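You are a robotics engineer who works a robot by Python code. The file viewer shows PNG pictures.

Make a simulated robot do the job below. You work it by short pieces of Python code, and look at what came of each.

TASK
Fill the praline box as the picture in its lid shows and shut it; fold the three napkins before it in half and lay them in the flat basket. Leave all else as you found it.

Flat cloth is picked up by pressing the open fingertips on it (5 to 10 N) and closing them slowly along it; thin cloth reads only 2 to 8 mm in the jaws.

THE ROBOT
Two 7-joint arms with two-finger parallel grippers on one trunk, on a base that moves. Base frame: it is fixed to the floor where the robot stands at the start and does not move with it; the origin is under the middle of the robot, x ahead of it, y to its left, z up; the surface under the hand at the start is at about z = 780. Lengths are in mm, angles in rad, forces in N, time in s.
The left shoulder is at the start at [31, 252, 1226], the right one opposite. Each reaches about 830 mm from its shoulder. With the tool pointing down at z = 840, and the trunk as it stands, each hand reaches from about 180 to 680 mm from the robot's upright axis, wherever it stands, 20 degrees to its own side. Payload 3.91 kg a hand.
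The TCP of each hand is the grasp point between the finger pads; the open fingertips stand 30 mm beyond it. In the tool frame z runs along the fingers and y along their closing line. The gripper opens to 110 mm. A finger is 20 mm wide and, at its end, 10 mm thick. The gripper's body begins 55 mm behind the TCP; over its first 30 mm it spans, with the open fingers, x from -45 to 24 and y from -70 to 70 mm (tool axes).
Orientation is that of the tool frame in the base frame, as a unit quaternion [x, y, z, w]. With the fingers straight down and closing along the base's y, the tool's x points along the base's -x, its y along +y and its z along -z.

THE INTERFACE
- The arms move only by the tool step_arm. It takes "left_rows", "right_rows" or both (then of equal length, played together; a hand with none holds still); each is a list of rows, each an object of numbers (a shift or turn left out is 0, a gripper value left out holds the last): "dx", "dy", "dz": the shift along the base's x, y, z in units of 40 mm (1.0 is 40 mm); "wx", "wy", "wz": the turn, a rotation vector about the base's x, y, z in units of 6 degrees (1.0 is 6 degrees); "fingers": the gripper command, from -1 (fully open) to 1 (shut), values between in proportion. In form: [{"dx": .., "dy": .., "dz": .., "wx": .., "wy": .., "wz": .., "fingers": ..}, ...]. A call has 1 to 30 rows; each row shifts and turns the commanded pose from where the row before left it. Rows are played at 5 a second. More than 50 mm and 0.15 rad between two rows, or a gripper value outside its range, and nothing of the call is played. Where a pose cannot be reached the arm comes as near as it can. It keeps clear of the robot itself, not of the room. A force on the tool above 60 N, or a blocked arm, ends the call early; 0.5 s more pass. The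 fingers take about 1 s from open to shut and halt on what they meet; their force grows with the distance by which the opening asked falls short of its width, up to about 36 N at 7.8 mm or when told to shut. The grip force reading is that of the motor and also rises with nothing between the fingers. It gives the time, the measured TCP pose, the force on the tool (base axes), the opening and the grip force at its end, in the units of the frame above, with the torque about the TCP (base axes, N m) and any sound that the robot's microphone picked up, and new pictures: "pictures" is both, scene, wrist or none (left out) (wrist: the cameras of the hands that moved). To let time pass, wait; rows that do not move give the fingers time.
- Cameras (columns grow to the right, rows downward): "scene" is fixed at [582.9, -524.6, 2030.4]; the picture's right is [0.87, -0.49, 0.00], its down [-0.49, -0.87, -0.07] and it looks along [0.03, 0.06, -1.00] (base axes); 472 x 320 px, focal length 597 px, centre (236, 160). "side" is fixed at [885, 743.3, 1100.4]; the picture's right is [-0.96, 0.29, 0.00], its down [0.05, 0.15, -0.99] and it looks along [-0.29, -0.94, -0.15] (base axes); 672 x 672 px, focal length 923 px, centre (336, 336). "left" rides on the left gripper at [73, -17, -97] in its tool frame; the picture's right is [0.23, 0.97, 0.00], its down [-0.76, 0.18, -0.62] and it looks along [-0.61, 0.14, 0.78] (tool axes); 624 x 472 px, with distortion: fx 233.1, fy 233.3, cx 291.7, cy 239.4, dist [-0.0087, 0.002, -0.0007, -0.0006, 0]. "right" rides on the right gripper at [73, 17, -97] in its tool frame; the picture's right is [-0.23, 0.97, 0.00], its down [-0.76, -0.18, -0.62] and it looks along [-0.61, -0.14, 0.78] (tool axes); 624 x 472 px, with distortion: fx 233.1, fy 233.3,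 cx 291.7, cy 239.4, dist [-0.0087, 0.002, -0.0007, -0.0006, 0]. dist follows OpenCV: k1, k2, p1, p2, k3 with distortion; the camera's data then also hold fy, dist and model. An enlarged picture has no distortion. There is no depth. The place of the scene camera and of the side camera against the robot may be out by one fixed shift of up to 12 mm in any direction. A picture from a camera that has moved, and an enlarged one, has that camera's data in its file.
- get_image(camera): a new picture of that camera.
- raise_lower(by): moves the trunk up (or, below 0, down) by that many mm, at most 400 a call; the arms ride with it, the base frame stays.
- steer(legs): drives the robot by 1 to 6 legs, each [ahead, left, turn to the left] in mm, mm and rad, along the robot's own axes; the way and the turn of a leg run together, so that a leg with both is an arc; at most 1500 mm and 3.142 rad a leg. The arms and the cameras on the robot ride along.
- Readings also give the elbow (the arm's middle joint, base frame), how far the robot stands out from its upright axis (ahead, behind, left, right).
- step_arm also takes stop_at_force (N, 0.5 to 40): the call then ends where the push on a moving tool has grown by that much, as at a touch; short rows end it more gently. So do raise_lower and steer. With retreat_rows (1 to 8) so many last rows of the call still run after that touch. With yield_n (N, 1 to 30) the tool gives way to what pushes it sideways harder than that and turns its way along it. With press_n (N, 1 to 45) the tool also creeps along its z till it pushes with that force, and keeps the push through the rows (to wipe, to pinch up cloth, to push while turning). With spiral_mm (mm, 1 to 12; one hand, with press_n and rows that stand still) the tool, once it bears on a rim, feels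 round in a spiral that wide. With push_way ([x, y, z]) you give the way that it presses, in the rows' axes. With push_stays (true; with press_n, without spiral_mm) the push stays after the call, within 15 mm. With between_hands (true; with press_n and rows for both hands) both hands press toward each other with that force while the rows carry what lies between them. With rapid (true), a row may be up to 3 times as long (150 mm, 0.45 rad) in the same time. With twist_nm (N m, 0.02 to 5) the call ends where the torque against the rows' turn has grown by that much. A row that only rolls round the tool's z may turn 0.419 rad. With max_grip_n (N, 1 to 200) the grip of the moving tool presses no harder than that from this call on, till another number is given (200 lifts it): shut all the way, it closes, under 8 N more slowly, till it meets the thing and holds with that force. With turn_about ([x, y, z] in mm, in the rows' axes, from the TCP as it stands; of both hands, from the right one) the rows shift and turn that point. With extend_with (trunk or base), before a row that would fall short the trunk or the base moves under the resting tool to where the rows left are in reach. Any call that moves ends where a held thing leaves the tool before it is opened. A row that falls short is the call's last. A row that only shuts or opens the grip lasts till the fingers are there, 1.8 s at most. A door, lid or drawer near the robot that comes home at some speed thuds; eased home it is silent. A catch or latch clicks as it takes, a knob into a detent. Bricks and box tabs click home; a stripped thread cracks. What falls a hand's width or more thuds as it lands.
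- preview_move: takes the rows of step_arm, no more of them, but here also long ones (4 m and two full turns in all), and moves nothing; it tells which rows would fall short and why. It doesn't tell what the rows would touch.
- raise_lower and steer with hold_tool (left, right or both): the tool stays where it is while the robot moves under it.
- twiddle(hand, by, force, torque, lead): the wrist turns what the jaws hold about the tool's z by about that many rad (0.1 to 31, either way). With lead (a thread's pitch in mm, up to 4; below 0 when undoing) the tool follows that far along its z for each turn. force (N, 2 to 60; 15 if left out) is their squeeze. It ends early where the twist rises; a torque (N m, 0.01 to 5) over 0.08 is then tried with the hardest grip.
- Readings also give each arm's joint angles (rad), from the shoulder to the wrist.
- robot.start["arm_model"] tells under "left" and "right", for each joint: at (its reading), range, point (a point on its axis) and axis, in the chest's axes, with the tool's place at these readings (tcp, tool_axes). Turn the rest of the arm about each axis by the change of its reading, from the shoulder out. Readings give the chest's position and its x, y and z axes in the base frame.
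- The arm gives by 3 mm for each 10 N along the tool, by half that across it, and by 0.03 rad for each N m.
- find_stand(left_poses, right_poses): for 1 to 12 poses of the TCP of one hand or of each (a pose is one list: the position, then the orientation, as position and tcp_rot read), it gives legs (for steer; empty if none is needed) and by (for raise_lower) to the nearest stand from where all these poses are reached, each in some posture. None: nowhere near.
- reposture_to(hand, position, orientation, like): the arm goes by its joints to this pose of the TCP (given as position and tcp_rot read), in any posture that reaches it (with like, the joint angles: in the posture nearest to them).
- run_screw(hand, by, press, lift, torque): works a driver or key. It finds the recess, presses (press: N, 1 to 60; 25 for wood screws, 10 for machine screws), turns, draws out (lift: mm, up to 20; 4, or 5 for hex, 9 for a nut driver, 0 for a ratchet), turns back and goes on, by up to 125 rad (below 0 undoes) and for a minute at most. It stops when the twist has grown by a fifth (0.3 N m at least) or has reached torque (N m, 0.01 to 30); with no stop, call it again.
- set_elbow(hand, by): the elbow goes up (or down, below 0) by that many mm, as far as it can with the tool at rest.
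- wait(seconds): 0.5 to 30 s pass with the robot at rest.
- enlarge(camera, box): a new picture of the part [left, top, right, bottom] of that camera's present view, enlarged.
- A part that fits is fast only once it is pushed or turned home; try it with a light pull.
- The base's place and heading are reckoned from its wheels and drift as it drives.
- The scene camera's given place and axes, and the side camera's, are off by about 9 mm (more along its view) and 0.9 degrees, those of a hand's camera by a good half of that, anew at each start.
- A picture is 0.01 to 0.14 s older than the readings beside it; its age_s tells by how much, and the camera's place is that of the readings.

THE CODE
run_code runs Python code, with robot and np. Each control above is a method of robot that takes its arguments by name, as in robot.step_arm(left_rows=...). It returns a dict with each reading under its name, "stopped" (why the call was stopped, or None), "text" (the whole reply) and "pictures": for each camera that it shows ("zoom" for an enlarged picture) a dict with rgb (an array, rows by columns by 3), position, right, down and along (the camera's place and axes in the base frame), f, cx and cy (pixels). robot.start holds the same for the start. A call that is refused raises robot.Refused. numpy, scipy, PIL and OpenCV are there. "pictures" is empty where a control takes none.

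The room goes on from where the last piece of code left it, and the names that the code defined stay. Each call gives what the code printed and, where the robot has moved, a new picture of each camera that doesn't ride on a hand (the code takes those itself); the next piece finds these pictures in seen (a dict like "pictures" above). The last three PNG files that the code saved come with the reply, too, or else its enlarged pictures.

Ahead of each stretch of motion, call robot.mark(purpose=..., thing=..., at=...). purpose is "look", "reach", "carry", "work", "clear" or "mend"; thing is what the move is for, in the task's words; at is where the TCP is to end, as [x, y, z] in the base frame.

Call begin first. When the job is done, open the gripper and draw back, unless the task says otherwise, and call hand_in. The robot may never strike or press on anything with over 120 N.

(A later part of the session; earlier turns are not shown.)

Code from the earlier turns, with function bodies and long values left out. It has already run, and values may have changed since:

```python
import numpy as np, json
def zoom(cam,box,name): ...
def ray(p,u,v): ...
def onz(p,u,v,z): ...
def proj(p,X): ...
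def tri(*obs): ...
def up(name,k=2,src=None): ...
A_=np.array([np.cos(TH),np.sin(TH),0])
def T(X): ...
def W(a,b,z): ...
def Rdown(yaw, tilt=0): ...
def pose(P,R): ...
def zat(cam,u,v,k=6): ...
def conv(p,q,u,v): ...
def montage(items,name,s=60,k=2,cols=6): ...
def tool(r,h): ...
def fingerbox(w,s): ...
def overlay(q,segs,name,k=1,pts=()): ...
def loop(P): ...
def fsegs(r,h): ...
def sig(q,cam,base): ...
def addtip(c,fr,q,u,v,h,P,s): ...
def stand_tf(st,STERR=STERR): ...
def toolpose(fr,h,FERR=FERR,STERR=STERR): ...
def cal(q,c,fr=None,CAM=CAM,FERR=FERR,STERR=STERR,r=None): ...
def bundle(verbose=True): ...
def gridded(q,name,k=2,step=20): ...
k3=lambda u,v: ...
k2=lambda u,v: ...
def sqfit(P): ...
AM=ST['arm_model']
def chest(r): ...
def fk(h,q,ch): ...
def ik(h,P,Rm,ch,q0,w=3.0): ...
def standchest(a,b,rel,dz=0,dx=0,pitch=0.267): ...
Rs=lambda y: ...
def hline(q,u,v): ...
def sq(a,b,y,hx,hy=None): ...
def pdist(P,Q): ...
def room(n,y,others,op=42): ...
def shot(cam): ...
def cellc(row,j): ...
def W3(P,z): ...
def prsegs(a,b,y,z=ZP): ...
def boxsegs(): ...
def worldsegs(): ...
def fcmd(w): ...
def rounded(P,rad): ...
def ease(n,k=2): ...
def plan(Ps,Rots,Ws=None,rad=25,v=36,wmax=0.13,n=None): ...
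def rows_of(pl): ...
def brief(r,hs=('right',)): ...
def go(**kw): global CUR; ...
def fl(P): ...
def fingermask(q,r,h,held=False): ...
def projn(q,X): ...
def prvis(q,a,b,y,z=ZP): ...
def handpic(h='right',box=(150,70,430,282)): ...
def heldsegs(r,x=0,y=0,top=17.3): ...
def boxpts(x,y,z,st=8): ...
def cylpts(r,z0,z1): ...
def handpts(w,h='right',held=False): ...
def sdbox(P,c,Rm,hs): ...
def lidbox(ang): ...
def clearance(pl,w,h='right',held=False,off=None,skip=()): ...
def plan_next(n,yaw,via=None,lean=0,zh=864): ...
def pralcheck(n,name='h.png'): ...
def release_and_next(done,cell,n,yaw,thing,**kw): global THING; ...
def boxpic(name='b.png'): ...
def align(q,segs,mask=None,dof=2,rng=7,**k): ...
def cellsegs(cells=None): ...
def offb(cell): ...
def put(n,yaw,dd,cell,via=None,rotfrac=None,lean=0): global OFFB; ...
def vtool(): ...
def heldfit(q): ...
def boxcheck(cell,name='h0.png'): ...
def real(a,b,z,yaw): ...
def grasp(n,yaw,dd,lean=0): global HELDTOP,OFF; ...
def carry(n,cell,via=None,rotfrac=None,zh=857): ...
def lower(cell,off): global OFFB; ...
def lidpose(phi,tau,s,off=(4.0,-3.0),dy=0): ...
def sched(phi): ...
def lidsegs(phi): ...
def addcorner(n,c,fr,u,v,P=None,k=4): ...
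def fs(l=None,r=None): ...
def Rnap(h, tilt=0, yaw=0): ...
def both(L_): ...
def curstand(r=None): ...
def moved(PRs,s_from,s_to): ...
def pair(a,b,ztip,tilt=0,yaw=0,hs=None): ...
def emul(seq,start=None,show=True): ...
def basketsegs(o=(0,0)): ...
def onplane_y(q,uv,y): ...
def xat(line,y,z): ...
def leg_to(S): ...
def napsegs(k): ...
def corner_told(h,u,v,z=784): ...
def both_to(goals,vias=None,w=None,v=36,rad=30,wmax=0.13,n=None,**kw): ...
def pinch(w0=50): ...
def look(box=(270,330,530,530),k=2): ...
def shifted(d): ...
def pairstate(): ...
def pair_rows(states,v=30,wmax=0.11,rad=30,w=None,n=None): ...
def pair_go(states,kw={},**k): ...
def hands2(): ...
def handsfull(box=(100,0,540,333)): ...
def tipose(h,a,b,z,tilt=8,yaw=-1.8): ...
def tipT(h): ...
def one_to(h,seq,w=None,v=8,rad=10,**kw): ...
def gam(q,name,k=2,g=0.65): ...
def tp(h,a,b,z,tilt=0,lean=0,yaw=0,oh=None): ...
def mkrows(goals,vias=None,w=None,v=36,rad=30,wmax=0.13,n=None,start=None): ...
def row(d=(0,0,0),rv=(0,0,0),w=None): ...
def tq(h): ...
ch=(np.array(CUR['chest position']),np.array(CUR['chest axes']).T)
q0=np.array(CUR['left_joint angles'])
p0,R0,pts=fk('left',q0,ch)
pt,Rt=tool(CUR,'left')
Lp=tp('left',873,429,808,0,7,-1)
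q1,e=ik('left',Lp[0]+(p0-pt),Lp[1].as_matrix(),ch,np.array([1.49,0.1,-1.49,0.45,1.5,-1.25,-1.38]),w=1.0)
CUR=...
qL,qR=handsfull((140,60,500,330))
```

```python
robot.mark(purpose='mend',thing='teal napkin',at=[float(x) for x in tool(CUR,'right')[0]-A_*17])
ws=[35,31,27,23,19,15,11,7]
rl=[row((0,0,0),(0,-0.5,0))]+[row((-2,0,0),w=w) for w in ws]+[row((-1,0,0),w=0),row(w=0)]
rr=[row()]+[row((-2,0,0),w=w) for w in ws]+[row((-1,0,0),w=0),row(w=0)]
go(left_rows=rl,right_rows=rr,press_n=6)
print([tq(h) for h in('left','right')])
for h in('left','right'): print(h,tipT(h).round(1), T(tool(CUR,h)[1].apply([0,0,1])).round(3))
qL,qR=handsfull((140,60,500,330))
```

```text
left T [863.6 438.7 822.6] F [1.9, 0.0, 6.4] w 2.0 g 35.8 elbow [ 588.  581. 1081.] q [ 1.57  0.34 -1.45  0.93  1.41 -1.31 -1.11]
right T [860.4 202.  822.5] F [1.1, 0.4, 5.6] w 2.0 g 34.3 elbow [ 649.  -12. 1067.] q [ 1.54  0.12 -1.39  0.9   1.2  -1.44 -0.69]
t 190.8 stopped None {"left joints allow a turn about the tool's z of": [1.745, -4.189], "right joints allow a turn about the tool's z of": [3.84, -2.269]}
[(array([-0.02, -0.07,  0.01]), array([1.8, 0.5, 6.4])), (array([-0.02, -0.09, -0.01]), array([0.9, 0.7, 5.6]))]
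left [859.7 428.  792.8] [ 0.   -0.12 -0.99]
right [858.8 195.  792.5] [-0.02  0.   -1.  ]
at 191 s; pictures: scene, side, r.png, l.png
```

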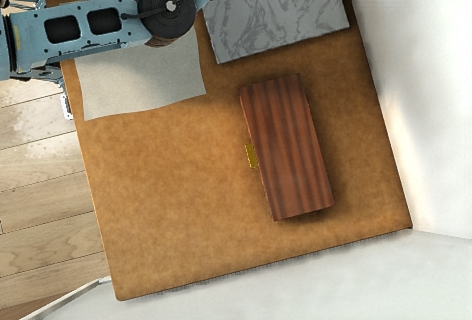

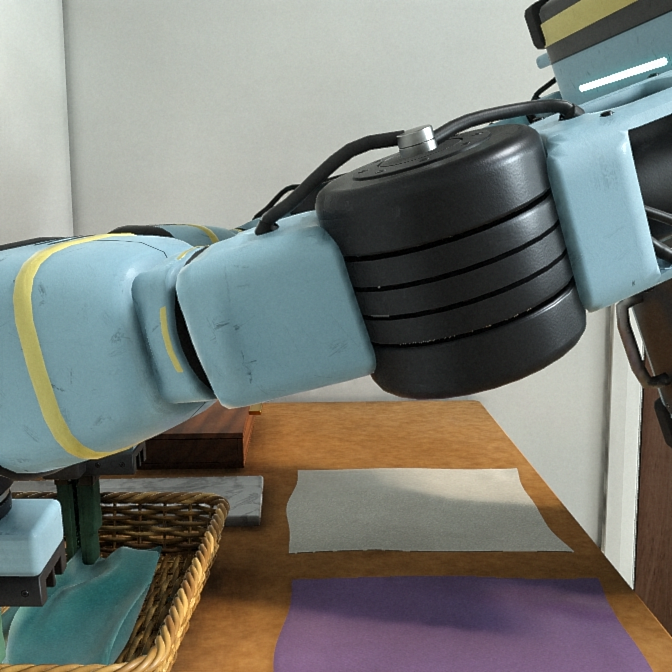

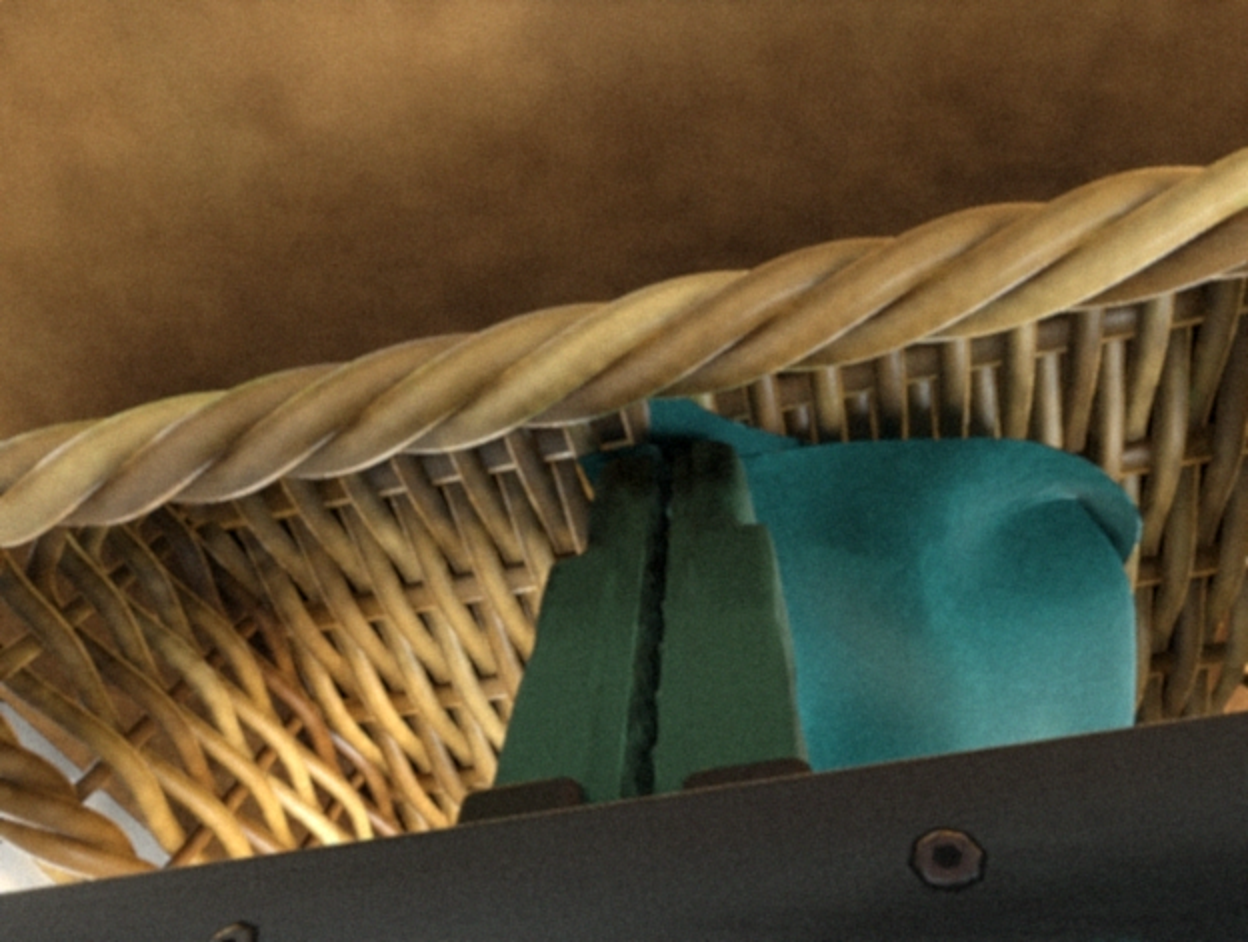

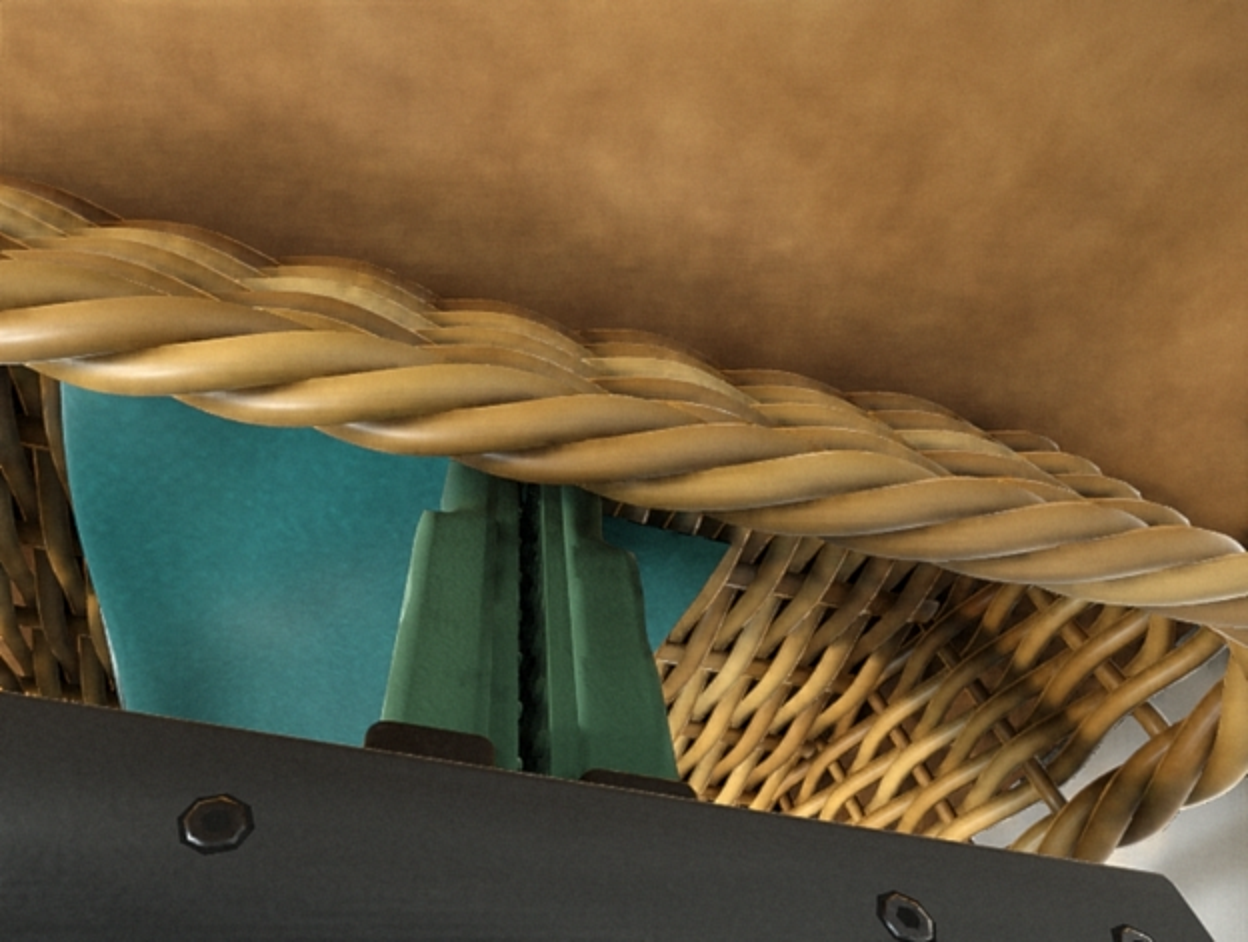

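```python
print((T(onz(qL,*k2(730,543),791))-[4,7,0]).round(1))
def cp(a,z,tilt=0,db=0,da=0,span=233,bc=311.5):
    return {'left':tp('left',a+da,bc+db+span/2,z,tilt,7,-1),'right':tp('right',a-da,bc+db-span/2,z,tilt,0,-1)}
g=cp(868,885,0)
robot.mark(purpose='mend',thing='teal napkin',at=[float(x) for x in g['right'][0]])
both_to(g,v=16)
qL,qR=handsfull((120,20,520,320))
q2=cal(robot.enlarge(camera='side',box=[0,420,252,672])['pictures']['zoom'],'side'); gam(q2,'s.png',1,0.7)
```

```text
[902.9 424.8 791. ]
left T [870.2 439.2 911.2] F [0.3, 0.3, -0.8] w 2.0 g 36.0 elbow [ 593.  596. 1119.] q [ 1.69  0.39 -1.39  1.04  1.44 -1.47 -1.05]
right T [868.4 200.9 911.4] F [0.1, 0.3, 0.4] w 2.0 g 34.3 elbow [ 662.  -27. 1104.] q [ 1.65  0.16 -1.32  1.04  1.23 -1.6  -0.62]
t 193.1 stopped None {"left joints allow a turn about the tool's z of": [1.92, -4.014], "right joints allow a turn about the tool's z of": [4.189, -2.269]}
at 193 s; pictures: scene, side, r.png, l.png, s.png
```

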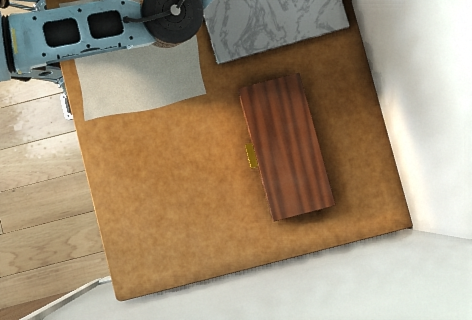

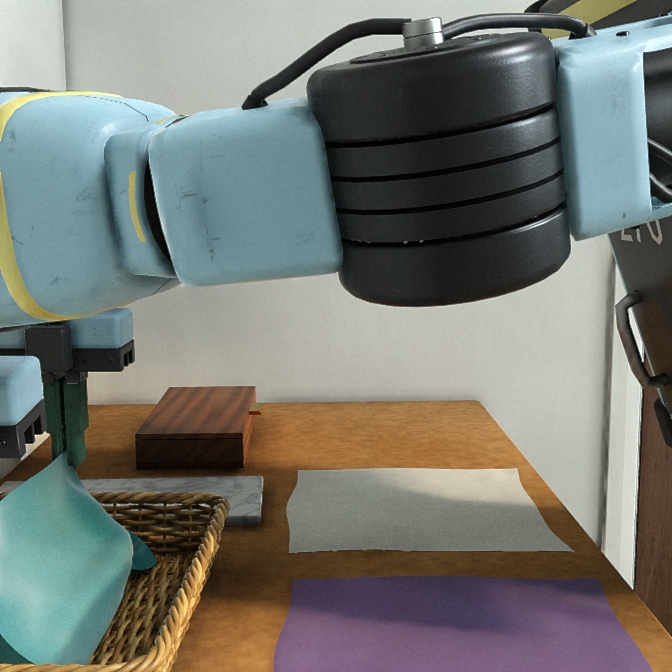

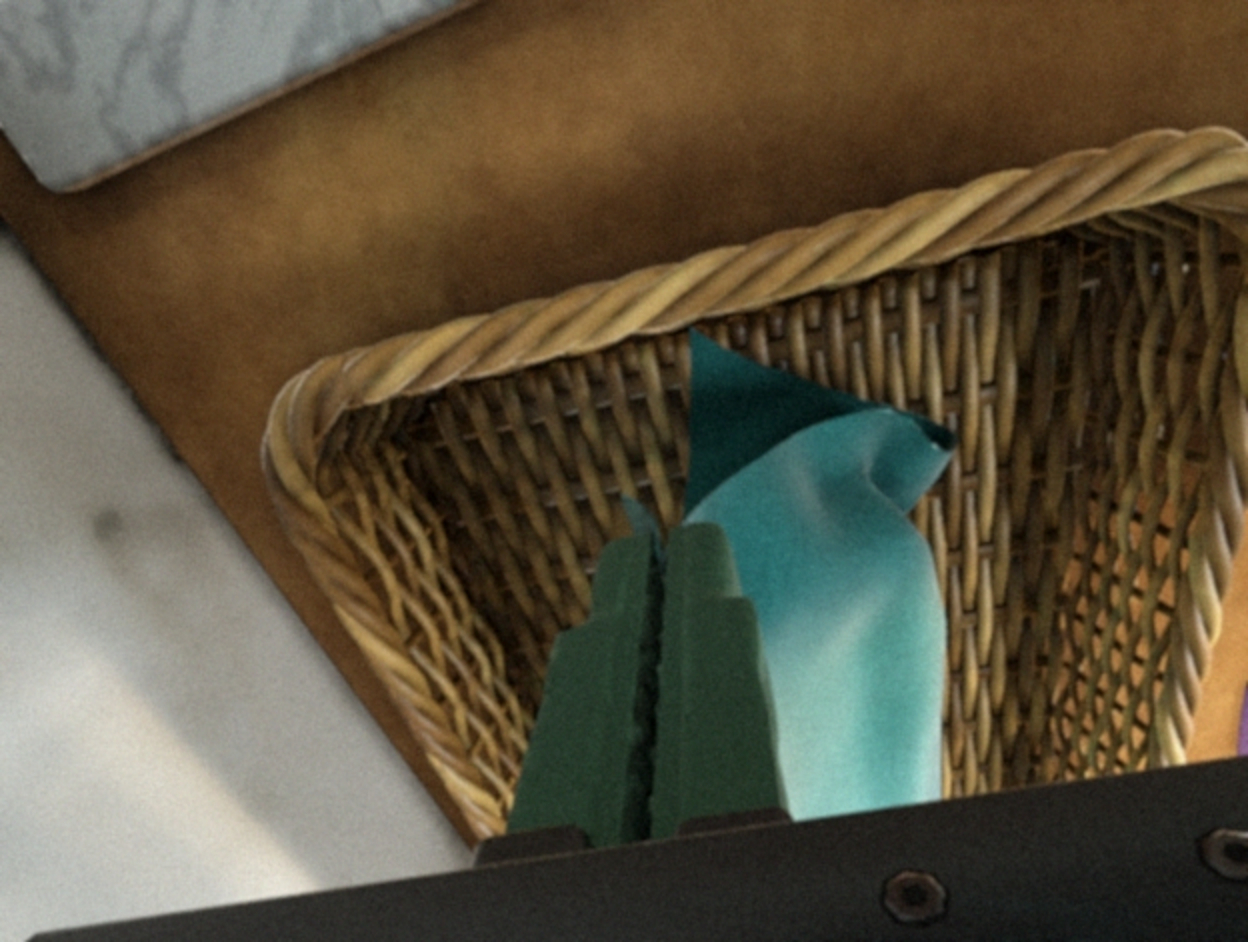

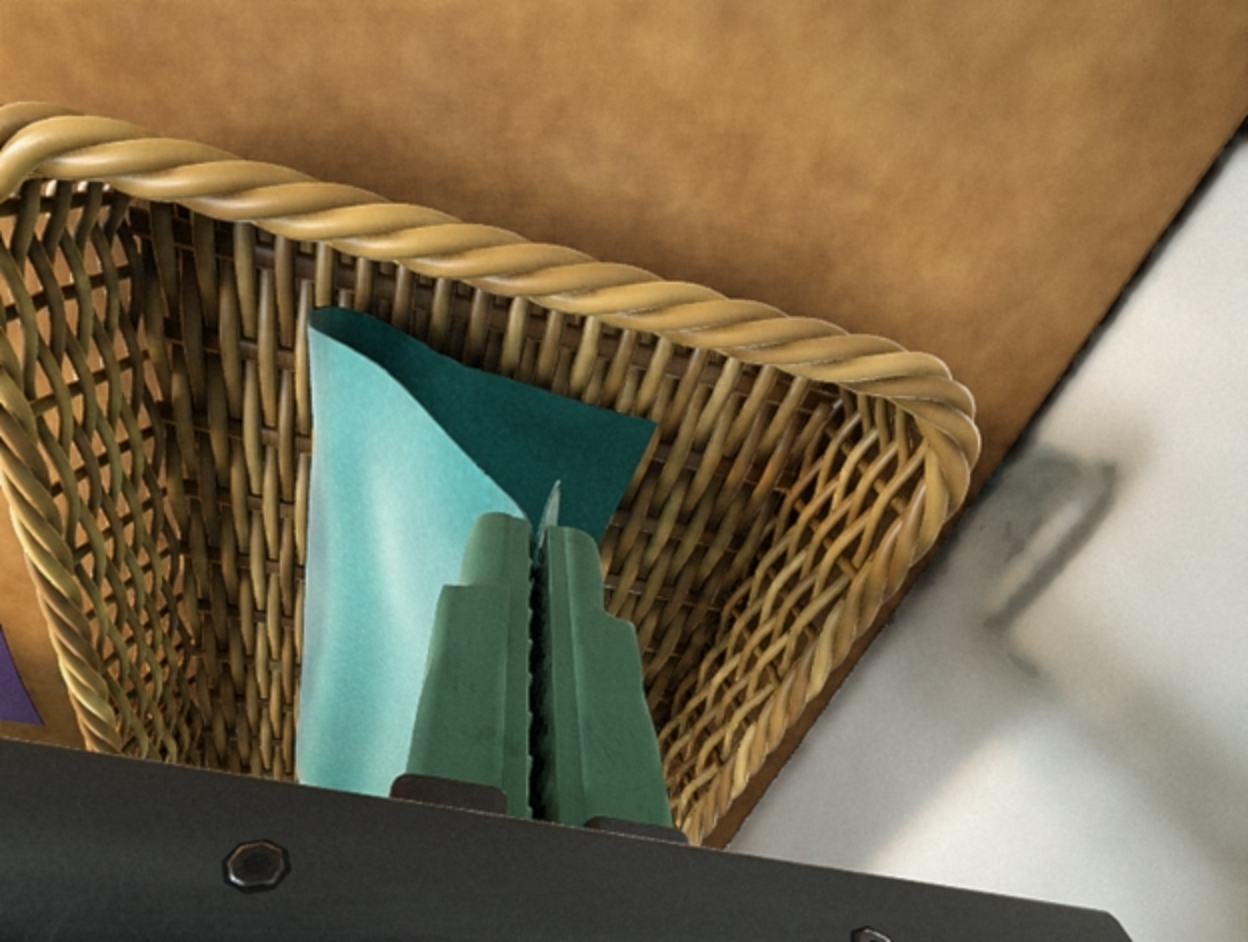

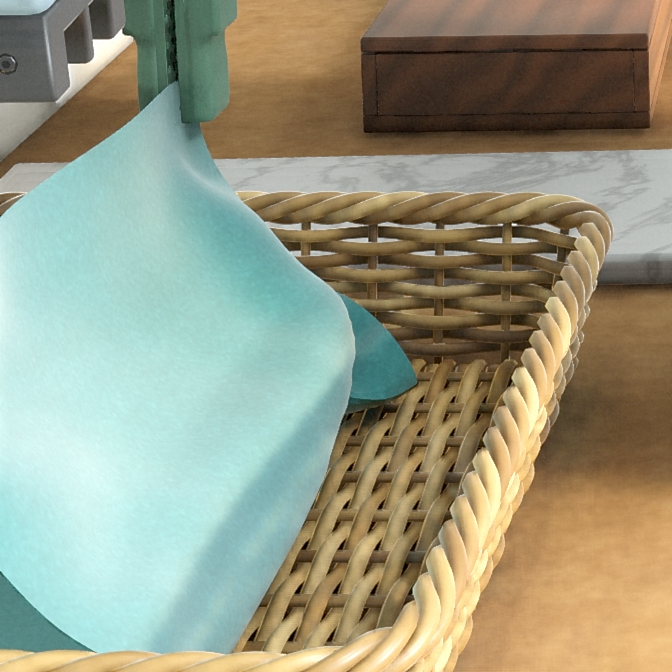

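```python
g=cp(905,1008,0,span=234)
robot.mark(purpose='mend',thing='teal napkin',at=[float(x) for x in g['right'][0]])
both_to(g,v=20)
qL,qR=handsfull((120,20,520,320))
q2=cal(robot.enlarge(camera='side',box=[0,270,400,672])['pictures']['zoom'],'side'); gam(q2,'s.png',1,0.7)
```

```text
left T [ 909.4  439.7 1036.9] F [0.3, 0.3, -0.6] w 2.0 g 36.2 elbow [ 616.  552. 1191.] q [ 1.91  0.24 -1.34  0.74  1.51 -1.66 -1.19]
right T [ 905.6  202.1 1037.8] F [-0.1, 0.0, 0.5] w 2.0 g 34.0 elbow [ 670.    8. 1183.] q [ 1.88  0.06 -1.27  0.78  1.32 -1.75 -0.77]
t 195.6 stopped None {"left joints allow a turn about the tool's z of": [1.745, -4.189], "right joints allow a turn about the tool's z of": [3.84, -2.094]}
at 197 s; pictures: scene, side, r.png, l.png, s.png
```

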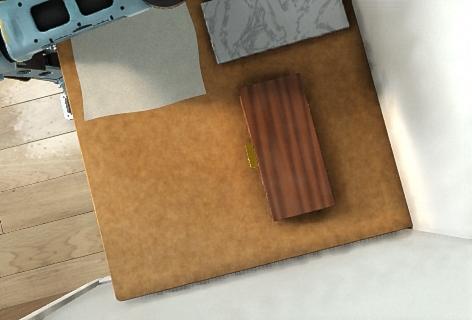

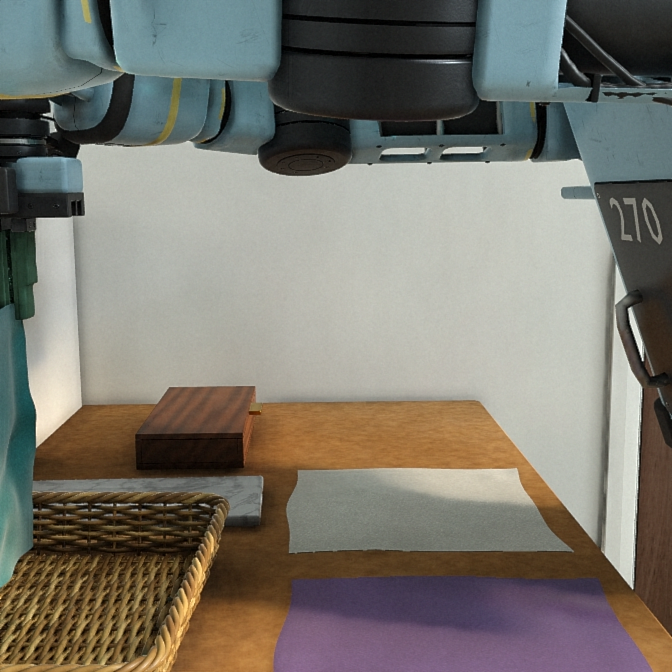

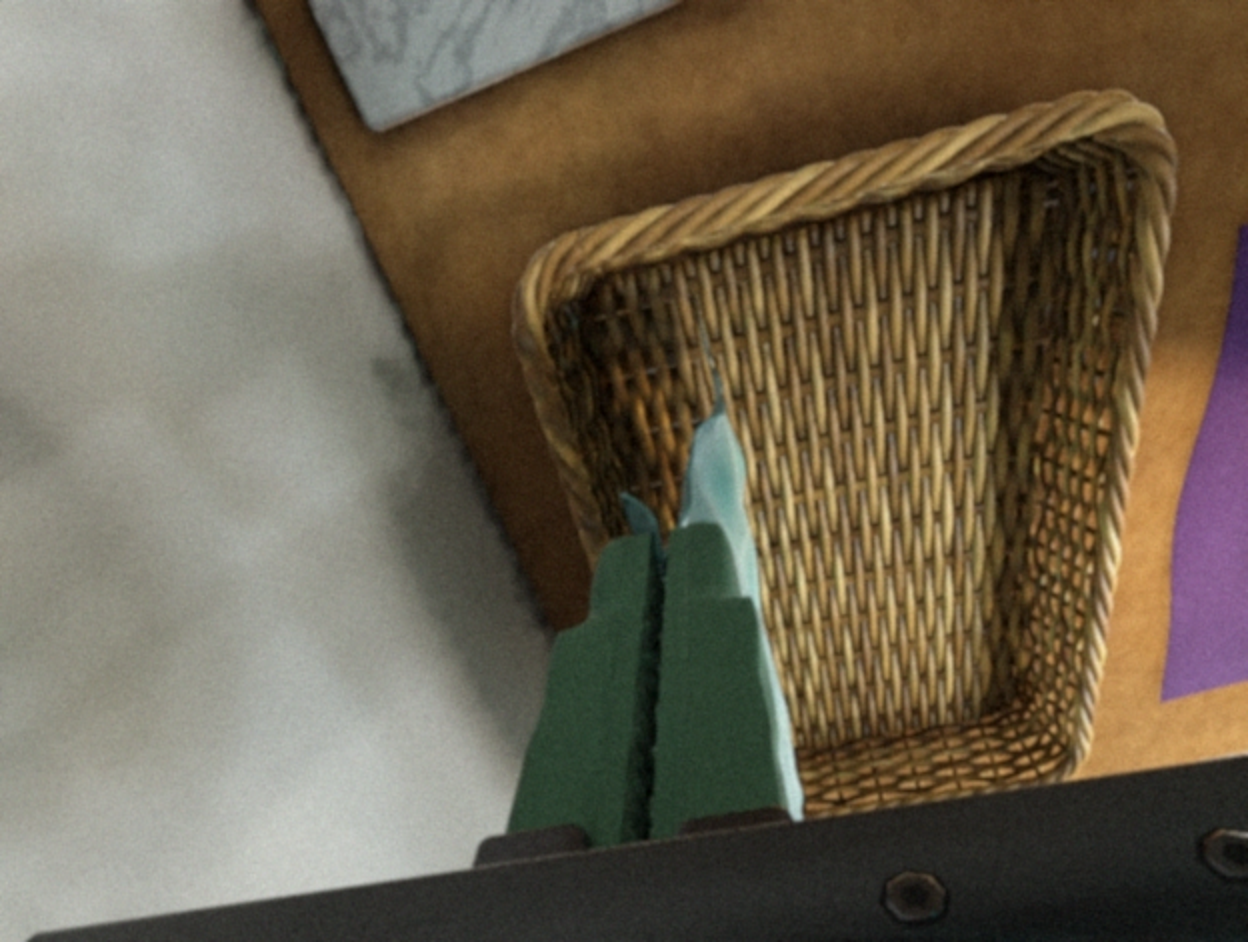

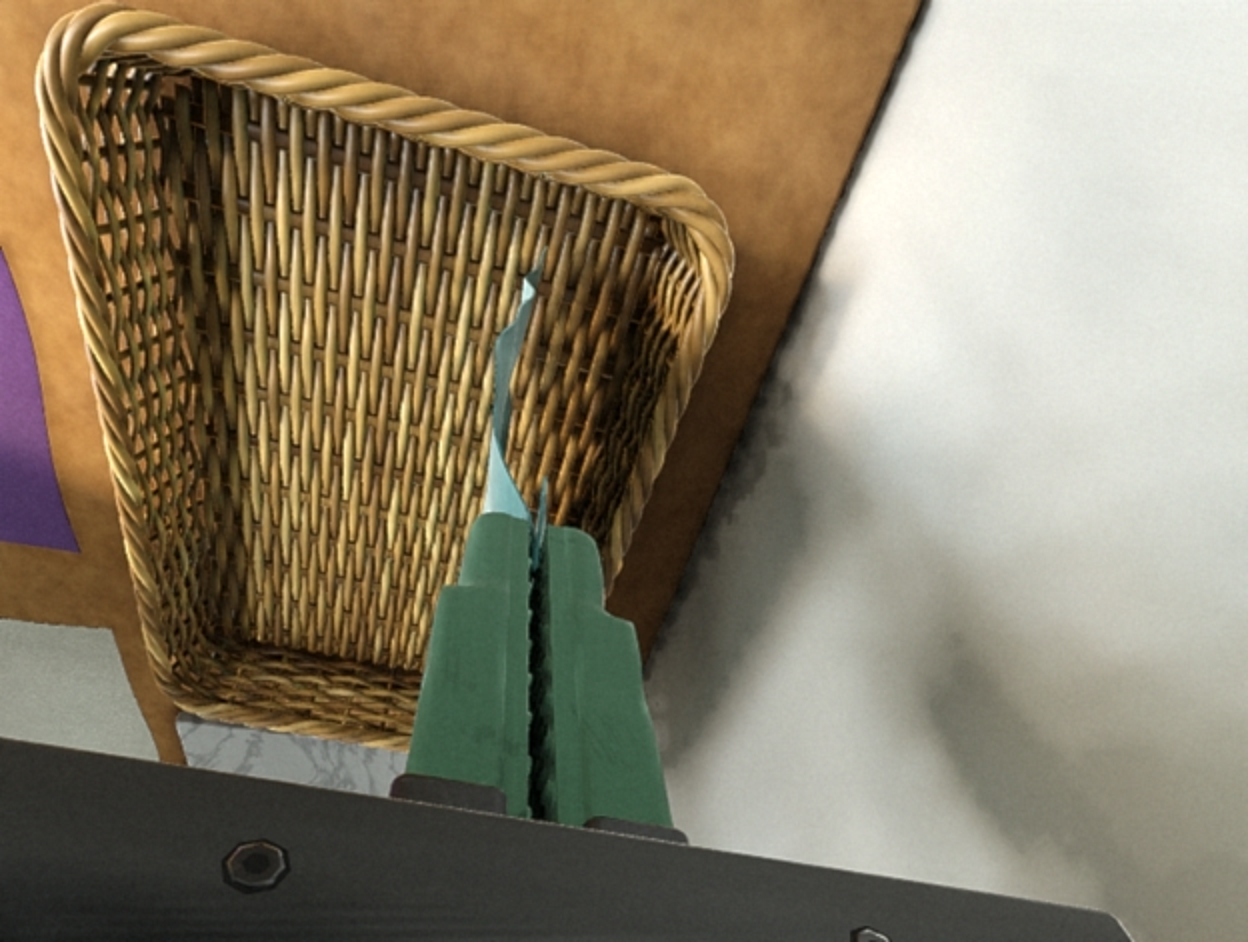

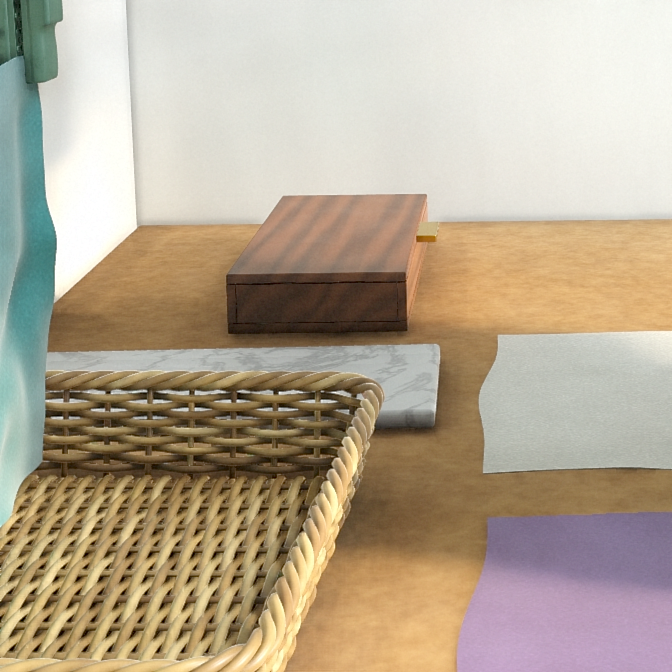

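```python
zr=cal(robot.enlarge(camera='right',box=[240,90,360,200])['pictures']['zoom'],'right',r=CUR); gam(zr,'r.png',2,0.7)
zl=cal(robot.enlarge(camera='left',box=[230,70,350,180])['pictures']['zoom'],'left',r=CUR); gam(zl,'l.png',2,0.7)
zs=cal(robot.enlarge(camera='side',box=[0,490,112,602])['pictures']['zoom'],'side'); gam(zs,'s.png',1,0.7)
for z in (791,800,810):
    print(z,(T(onz(qR,*k2(702,335),z))-[1,7,0]).round(1),(T(onz(qL,*k2(545,248),z))-[4,7,0]).round(1),T(onz(q2,43,462,z)).round(1))
```

```text
791 [898.5 202.3 791. ] [906.1 429.8 791. ] [923.6 153.2 791. ]
800 [898.1 200.3 800. ] [905.8 432.1 800. ] [915.6 176.2 800. ]
810 [897.7 198.1 810. ] [905.4 434.6 810. ] [906.7 201.8 810. ]
at 198 s; pictures: r.png, l.png, s.png
```

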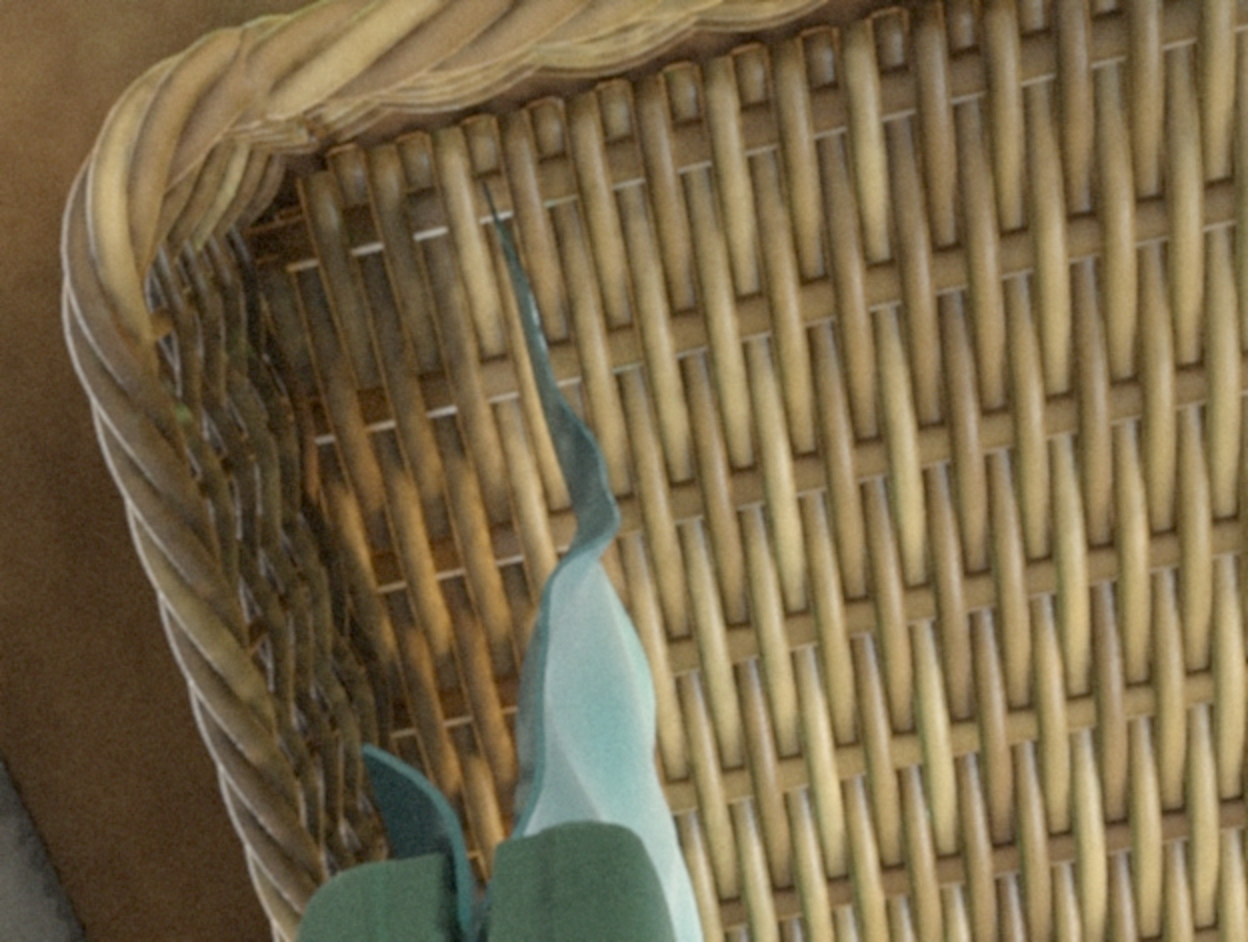

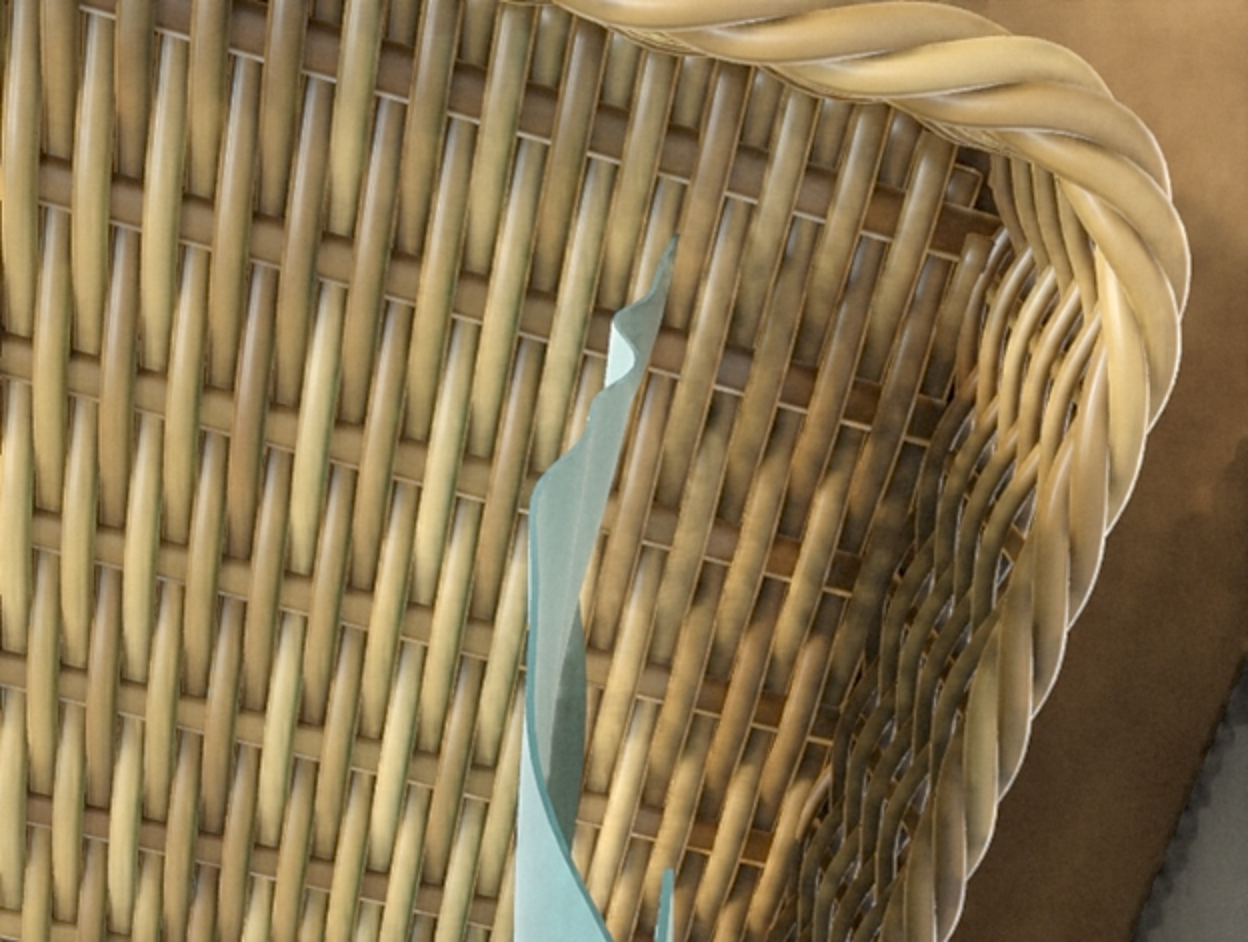

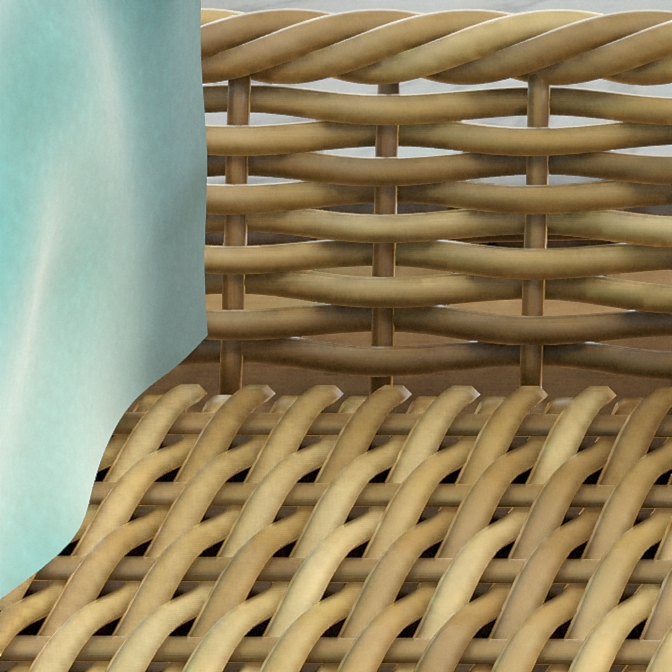

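```python
X,e=tri((zs,207,335),(zr,*k2(485,185))); print(T(X).round(1),e)
for z in (795,800,805): print(z,(T(onz(zr,*k2(485,185),z))-[1,7,0]).round(1),(T(onz(zl,*k2(678,232),z))-[4,7,0]).round(1))
for (u,v) in [(207,335),(140,395),(100,460),(75,540),(0,600)]:
    o,d=ray(zs,u,v); To,Td=T(o),T(o+d)-T(o); 
    for a in (900,905): print((To+Td*(a-To[0])/Td[0]).round(1),end=' ')
    print()
for h in('left','right'): print(h,tipT(h).round(1))
```

```text
[906.7 186.  804.3] [2.1683238682509285, 2.1683238682507335]
795 [908.5 181.1 795. ] [907.4 431.8 795. ]
800 [908.1 180.3 800. ] [907.2 433.1 800. ]
805 [907.8 179.5 805. ] [907.  434.3 805. ]
[900.  199.2 809.4] [905.  184.4 803.6] 
[900.  228.1 812.1] [905.  213.9 806.4] 
[900.  245.2 809.7] [905.  231.3 803.9] 
[900.  256.3 803.1] [905.  242.7 797.2] 
[900.  284.1 807. ] [905.  271.  801.2] 
left [ 905.3  429.  1007.1]
right [ 904.5  195.1 1007.8]
at 198 s; pictures: none, as the robot has not moved
```

```python
def cp(a,z,tilt=0,db=2.5,da=3.5,span=234,bc=312):
    sh=(900-a)*np.tan(np.radians(1.8))
    return {'left':tp('left',a+da,bc+db+sh+span/2,z,tilt,7,-1.8),'right':tp('right',a-da,bc+db+sh-span/2,z,tilt,0,-1.8)}
g=cp(850,936,5)
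robot.mark(purpose='mend',thing='teal napkin',at=[float(x) for x in g['right'][0]])
both_to(cp(936,1005,8),v=8)
both_to(g,[cp(928,995,8),cp(895,979,7)],v=10,rad=12)
qL,qR=handsfull((120,20,520,320))
q2=cal(robot.enlarge(camera='side',box=[0,370,300,672])['pictures']['zoom'],'side'); gam(q2,'s.png',1,0.7)
```

```text
left T [ 939.4  441.3 1035.1] F [0.3, 0.4, -0.5] w 2.0 g 36.0 elbow [ 618.  546. 1189.] q [ 1.9   0.23 -1.33  0.7   1.45 -1.52 -1.24]
right T [ 929.6  202.9 1034.6] F [-0.4, 0.3, 0.6] w 2.0 g 34.0 elbow [ 671.    5. 1181.] q [ 1.88  0.07 -1.29  0.81  1.23 -1.64 -0.74]
t 200.1 stopped None {"left joints allow a turn about the tool's z of": [1.745, -4.189], "right joints allow a turn about the tool's z of": [3.84, -2.269]}
left T [854.6 443.5 965.4] F [0.2, 0.3, -0.6] w 2.0 g 36.0 elbow [ 579.  634. 1141.] q [ 1.75  0.51 -1.37  1.29  1.43 -1.48 -0.94]
right T [843.9 206.1 965.4] F [-0.3, 0.2, 0.9] w 2.0 g 33.9 elbow [ 665.  -56. 1125.] q [ 1.71  0.25 -1.33  1.32  1.23 -1.65 -0.43]
t 203.5 stopped None {"left joints allow a turn about the tool's z of": [1.92, -4.014], "right joints allow a turn about the tool's z of": [3.665, -2.618]}
at 204 s; pictures: scene, side, r.png, l.png, s.png
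```

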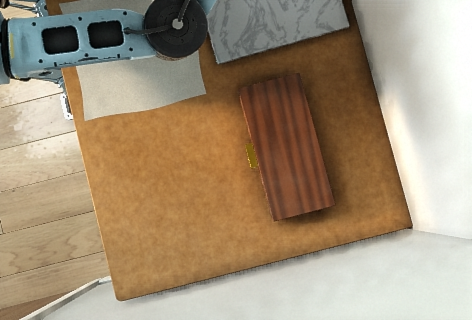

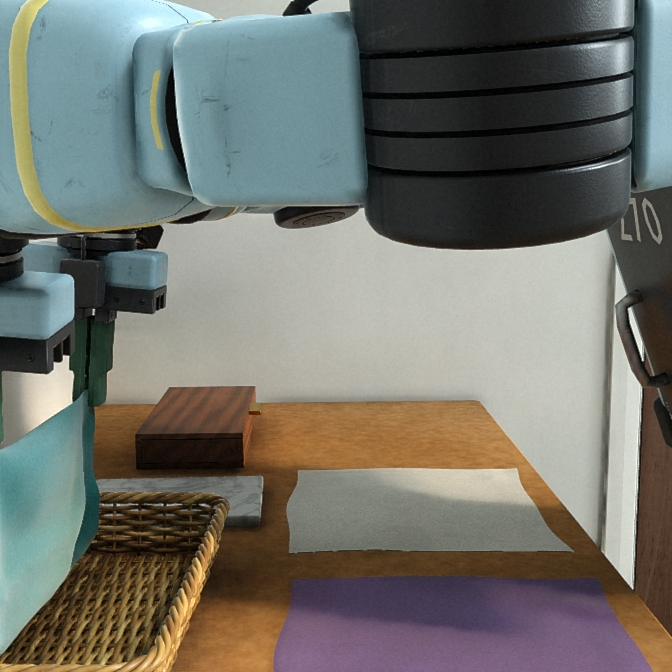

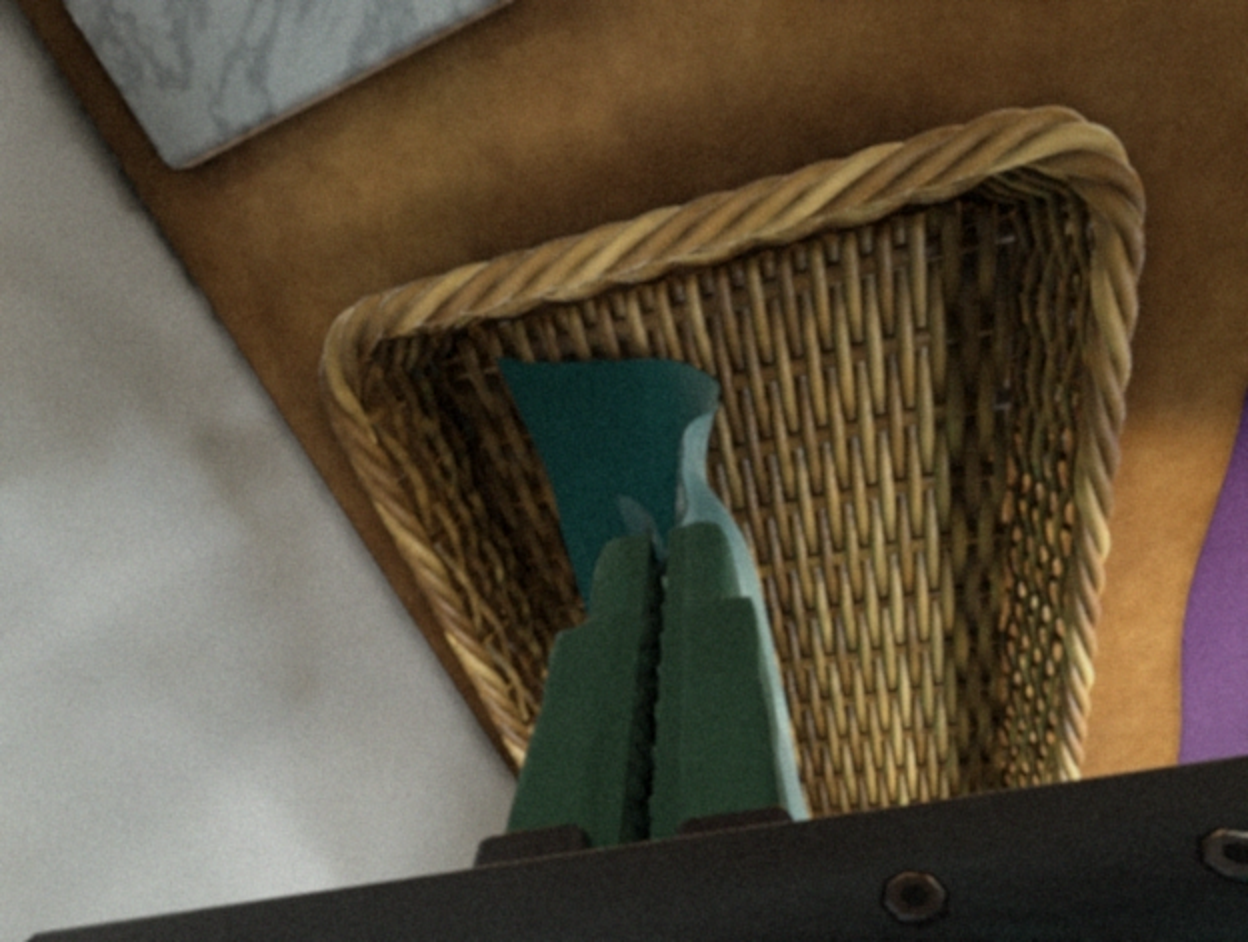

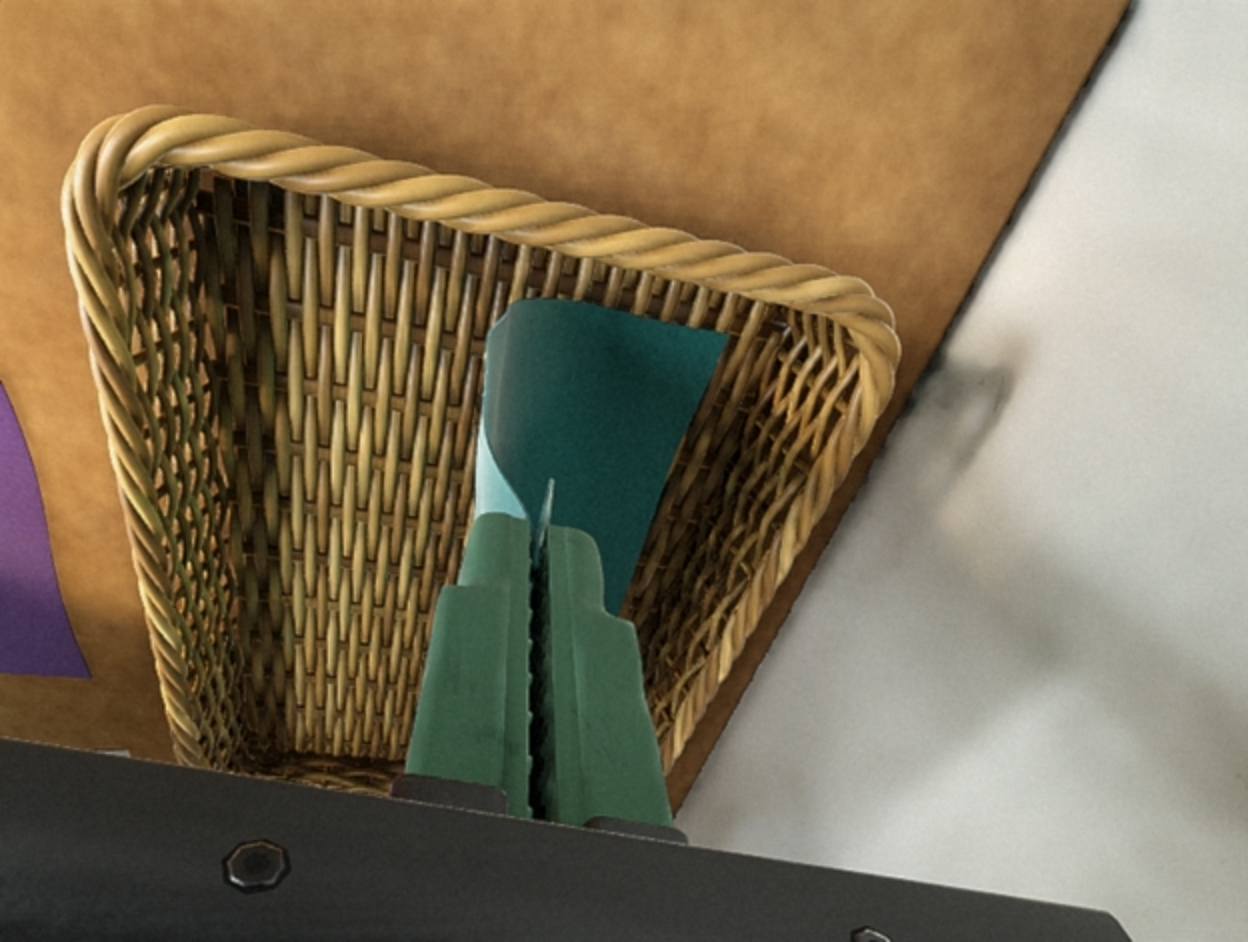

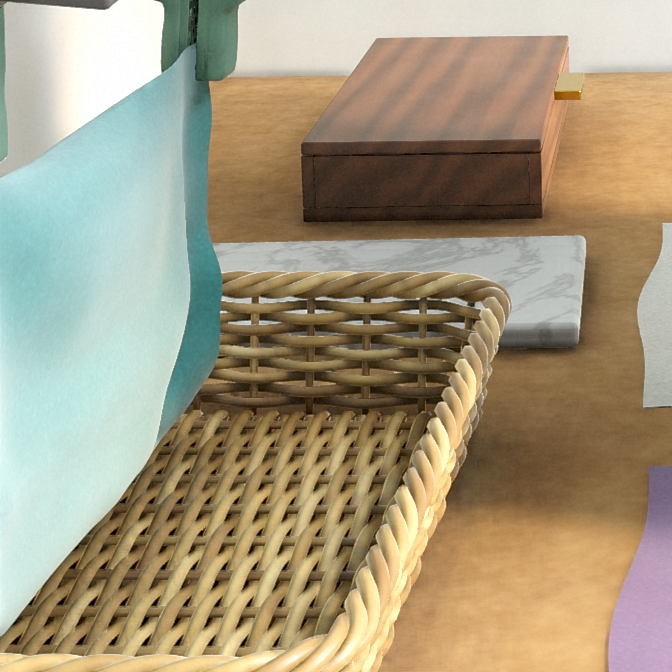

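```python
def cR(u,v,z=791): return (T(onz(qR,*k2(u,v),z))-[1,7,0]).round(1)
def cL(u,v,z=791): return (T(onz(qL,*k2(u,v),z))-[4,7,0]).round(1)
print(cR(498,358),cR(650,360),cR(582,605),cL(728,335),cL(560,299),cL(622,615))
for h in('left','right'): print(h,tipT(h).round(1))
```

```text
[923.4 180.8 791. ] [870.6 194.5 791. ] [931.4 286.  791. ] [933.5 436.6 791. ] [872.6 437.5 791. ] [933.2 305.8 791. ]
left [853.1 432.8 935.7]
right [845.7 199.1 935.5]
at 204 s; pictures: none, as the robot has not moved
```

```python
g=cp(881,816,14,db=-3,da=3.8,span=233.5)
robot.mark(purpose='mend',thing='teal napkin',at=[float(x) for x in g['right'][0]])
both_to(g,[cp(808,892,3,db=1,da=3.8),cp(812,872,3,db=0,da=3.8),cp(845,858,8,db=-1.5,da=3.8),cp(870,836,12,db=-2.5,da=3.8)],v=10,rad=12)
qL,qR=handsfull((120,20,520,320))
q2=cal(robot.enlarge(camera='side',box=[0,440,232,672])['pictures']['zoom'],'side'); gam(q2,'s.png',1,0.7)
for h in('left','right'): print(h,tipT(h).round(1))
```

```text
left T [882.3 437.5 845.2] F [0.6, -0.2, -0.6] w 2.0 g 36.1 elbow [ 575.  614. 1087.] q [ 1.58  0.45 -1.46  1.16  1.27 -1.13 -0.99]
right T [870.8 200.4 845.5] F [0.0, -0.1, 0.8] w 2.0 g 34.1 elbow [ 651.  -49. 1073.] q [ 1.55  0.23 -1.45  1.2   0.99 -1.36 -0.45]
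t 207.9 stopped None {"left joints allow a turn about the tool's z of": [1.92, -4.712], "right joints allow a turn about the tool's z of": [4.189, -2.618]}
left [885.4 426.5 816.3]
right [877.  193.1 816.4]
at 208 s; pictures: scene, side, r.png, l.png, s.png
```

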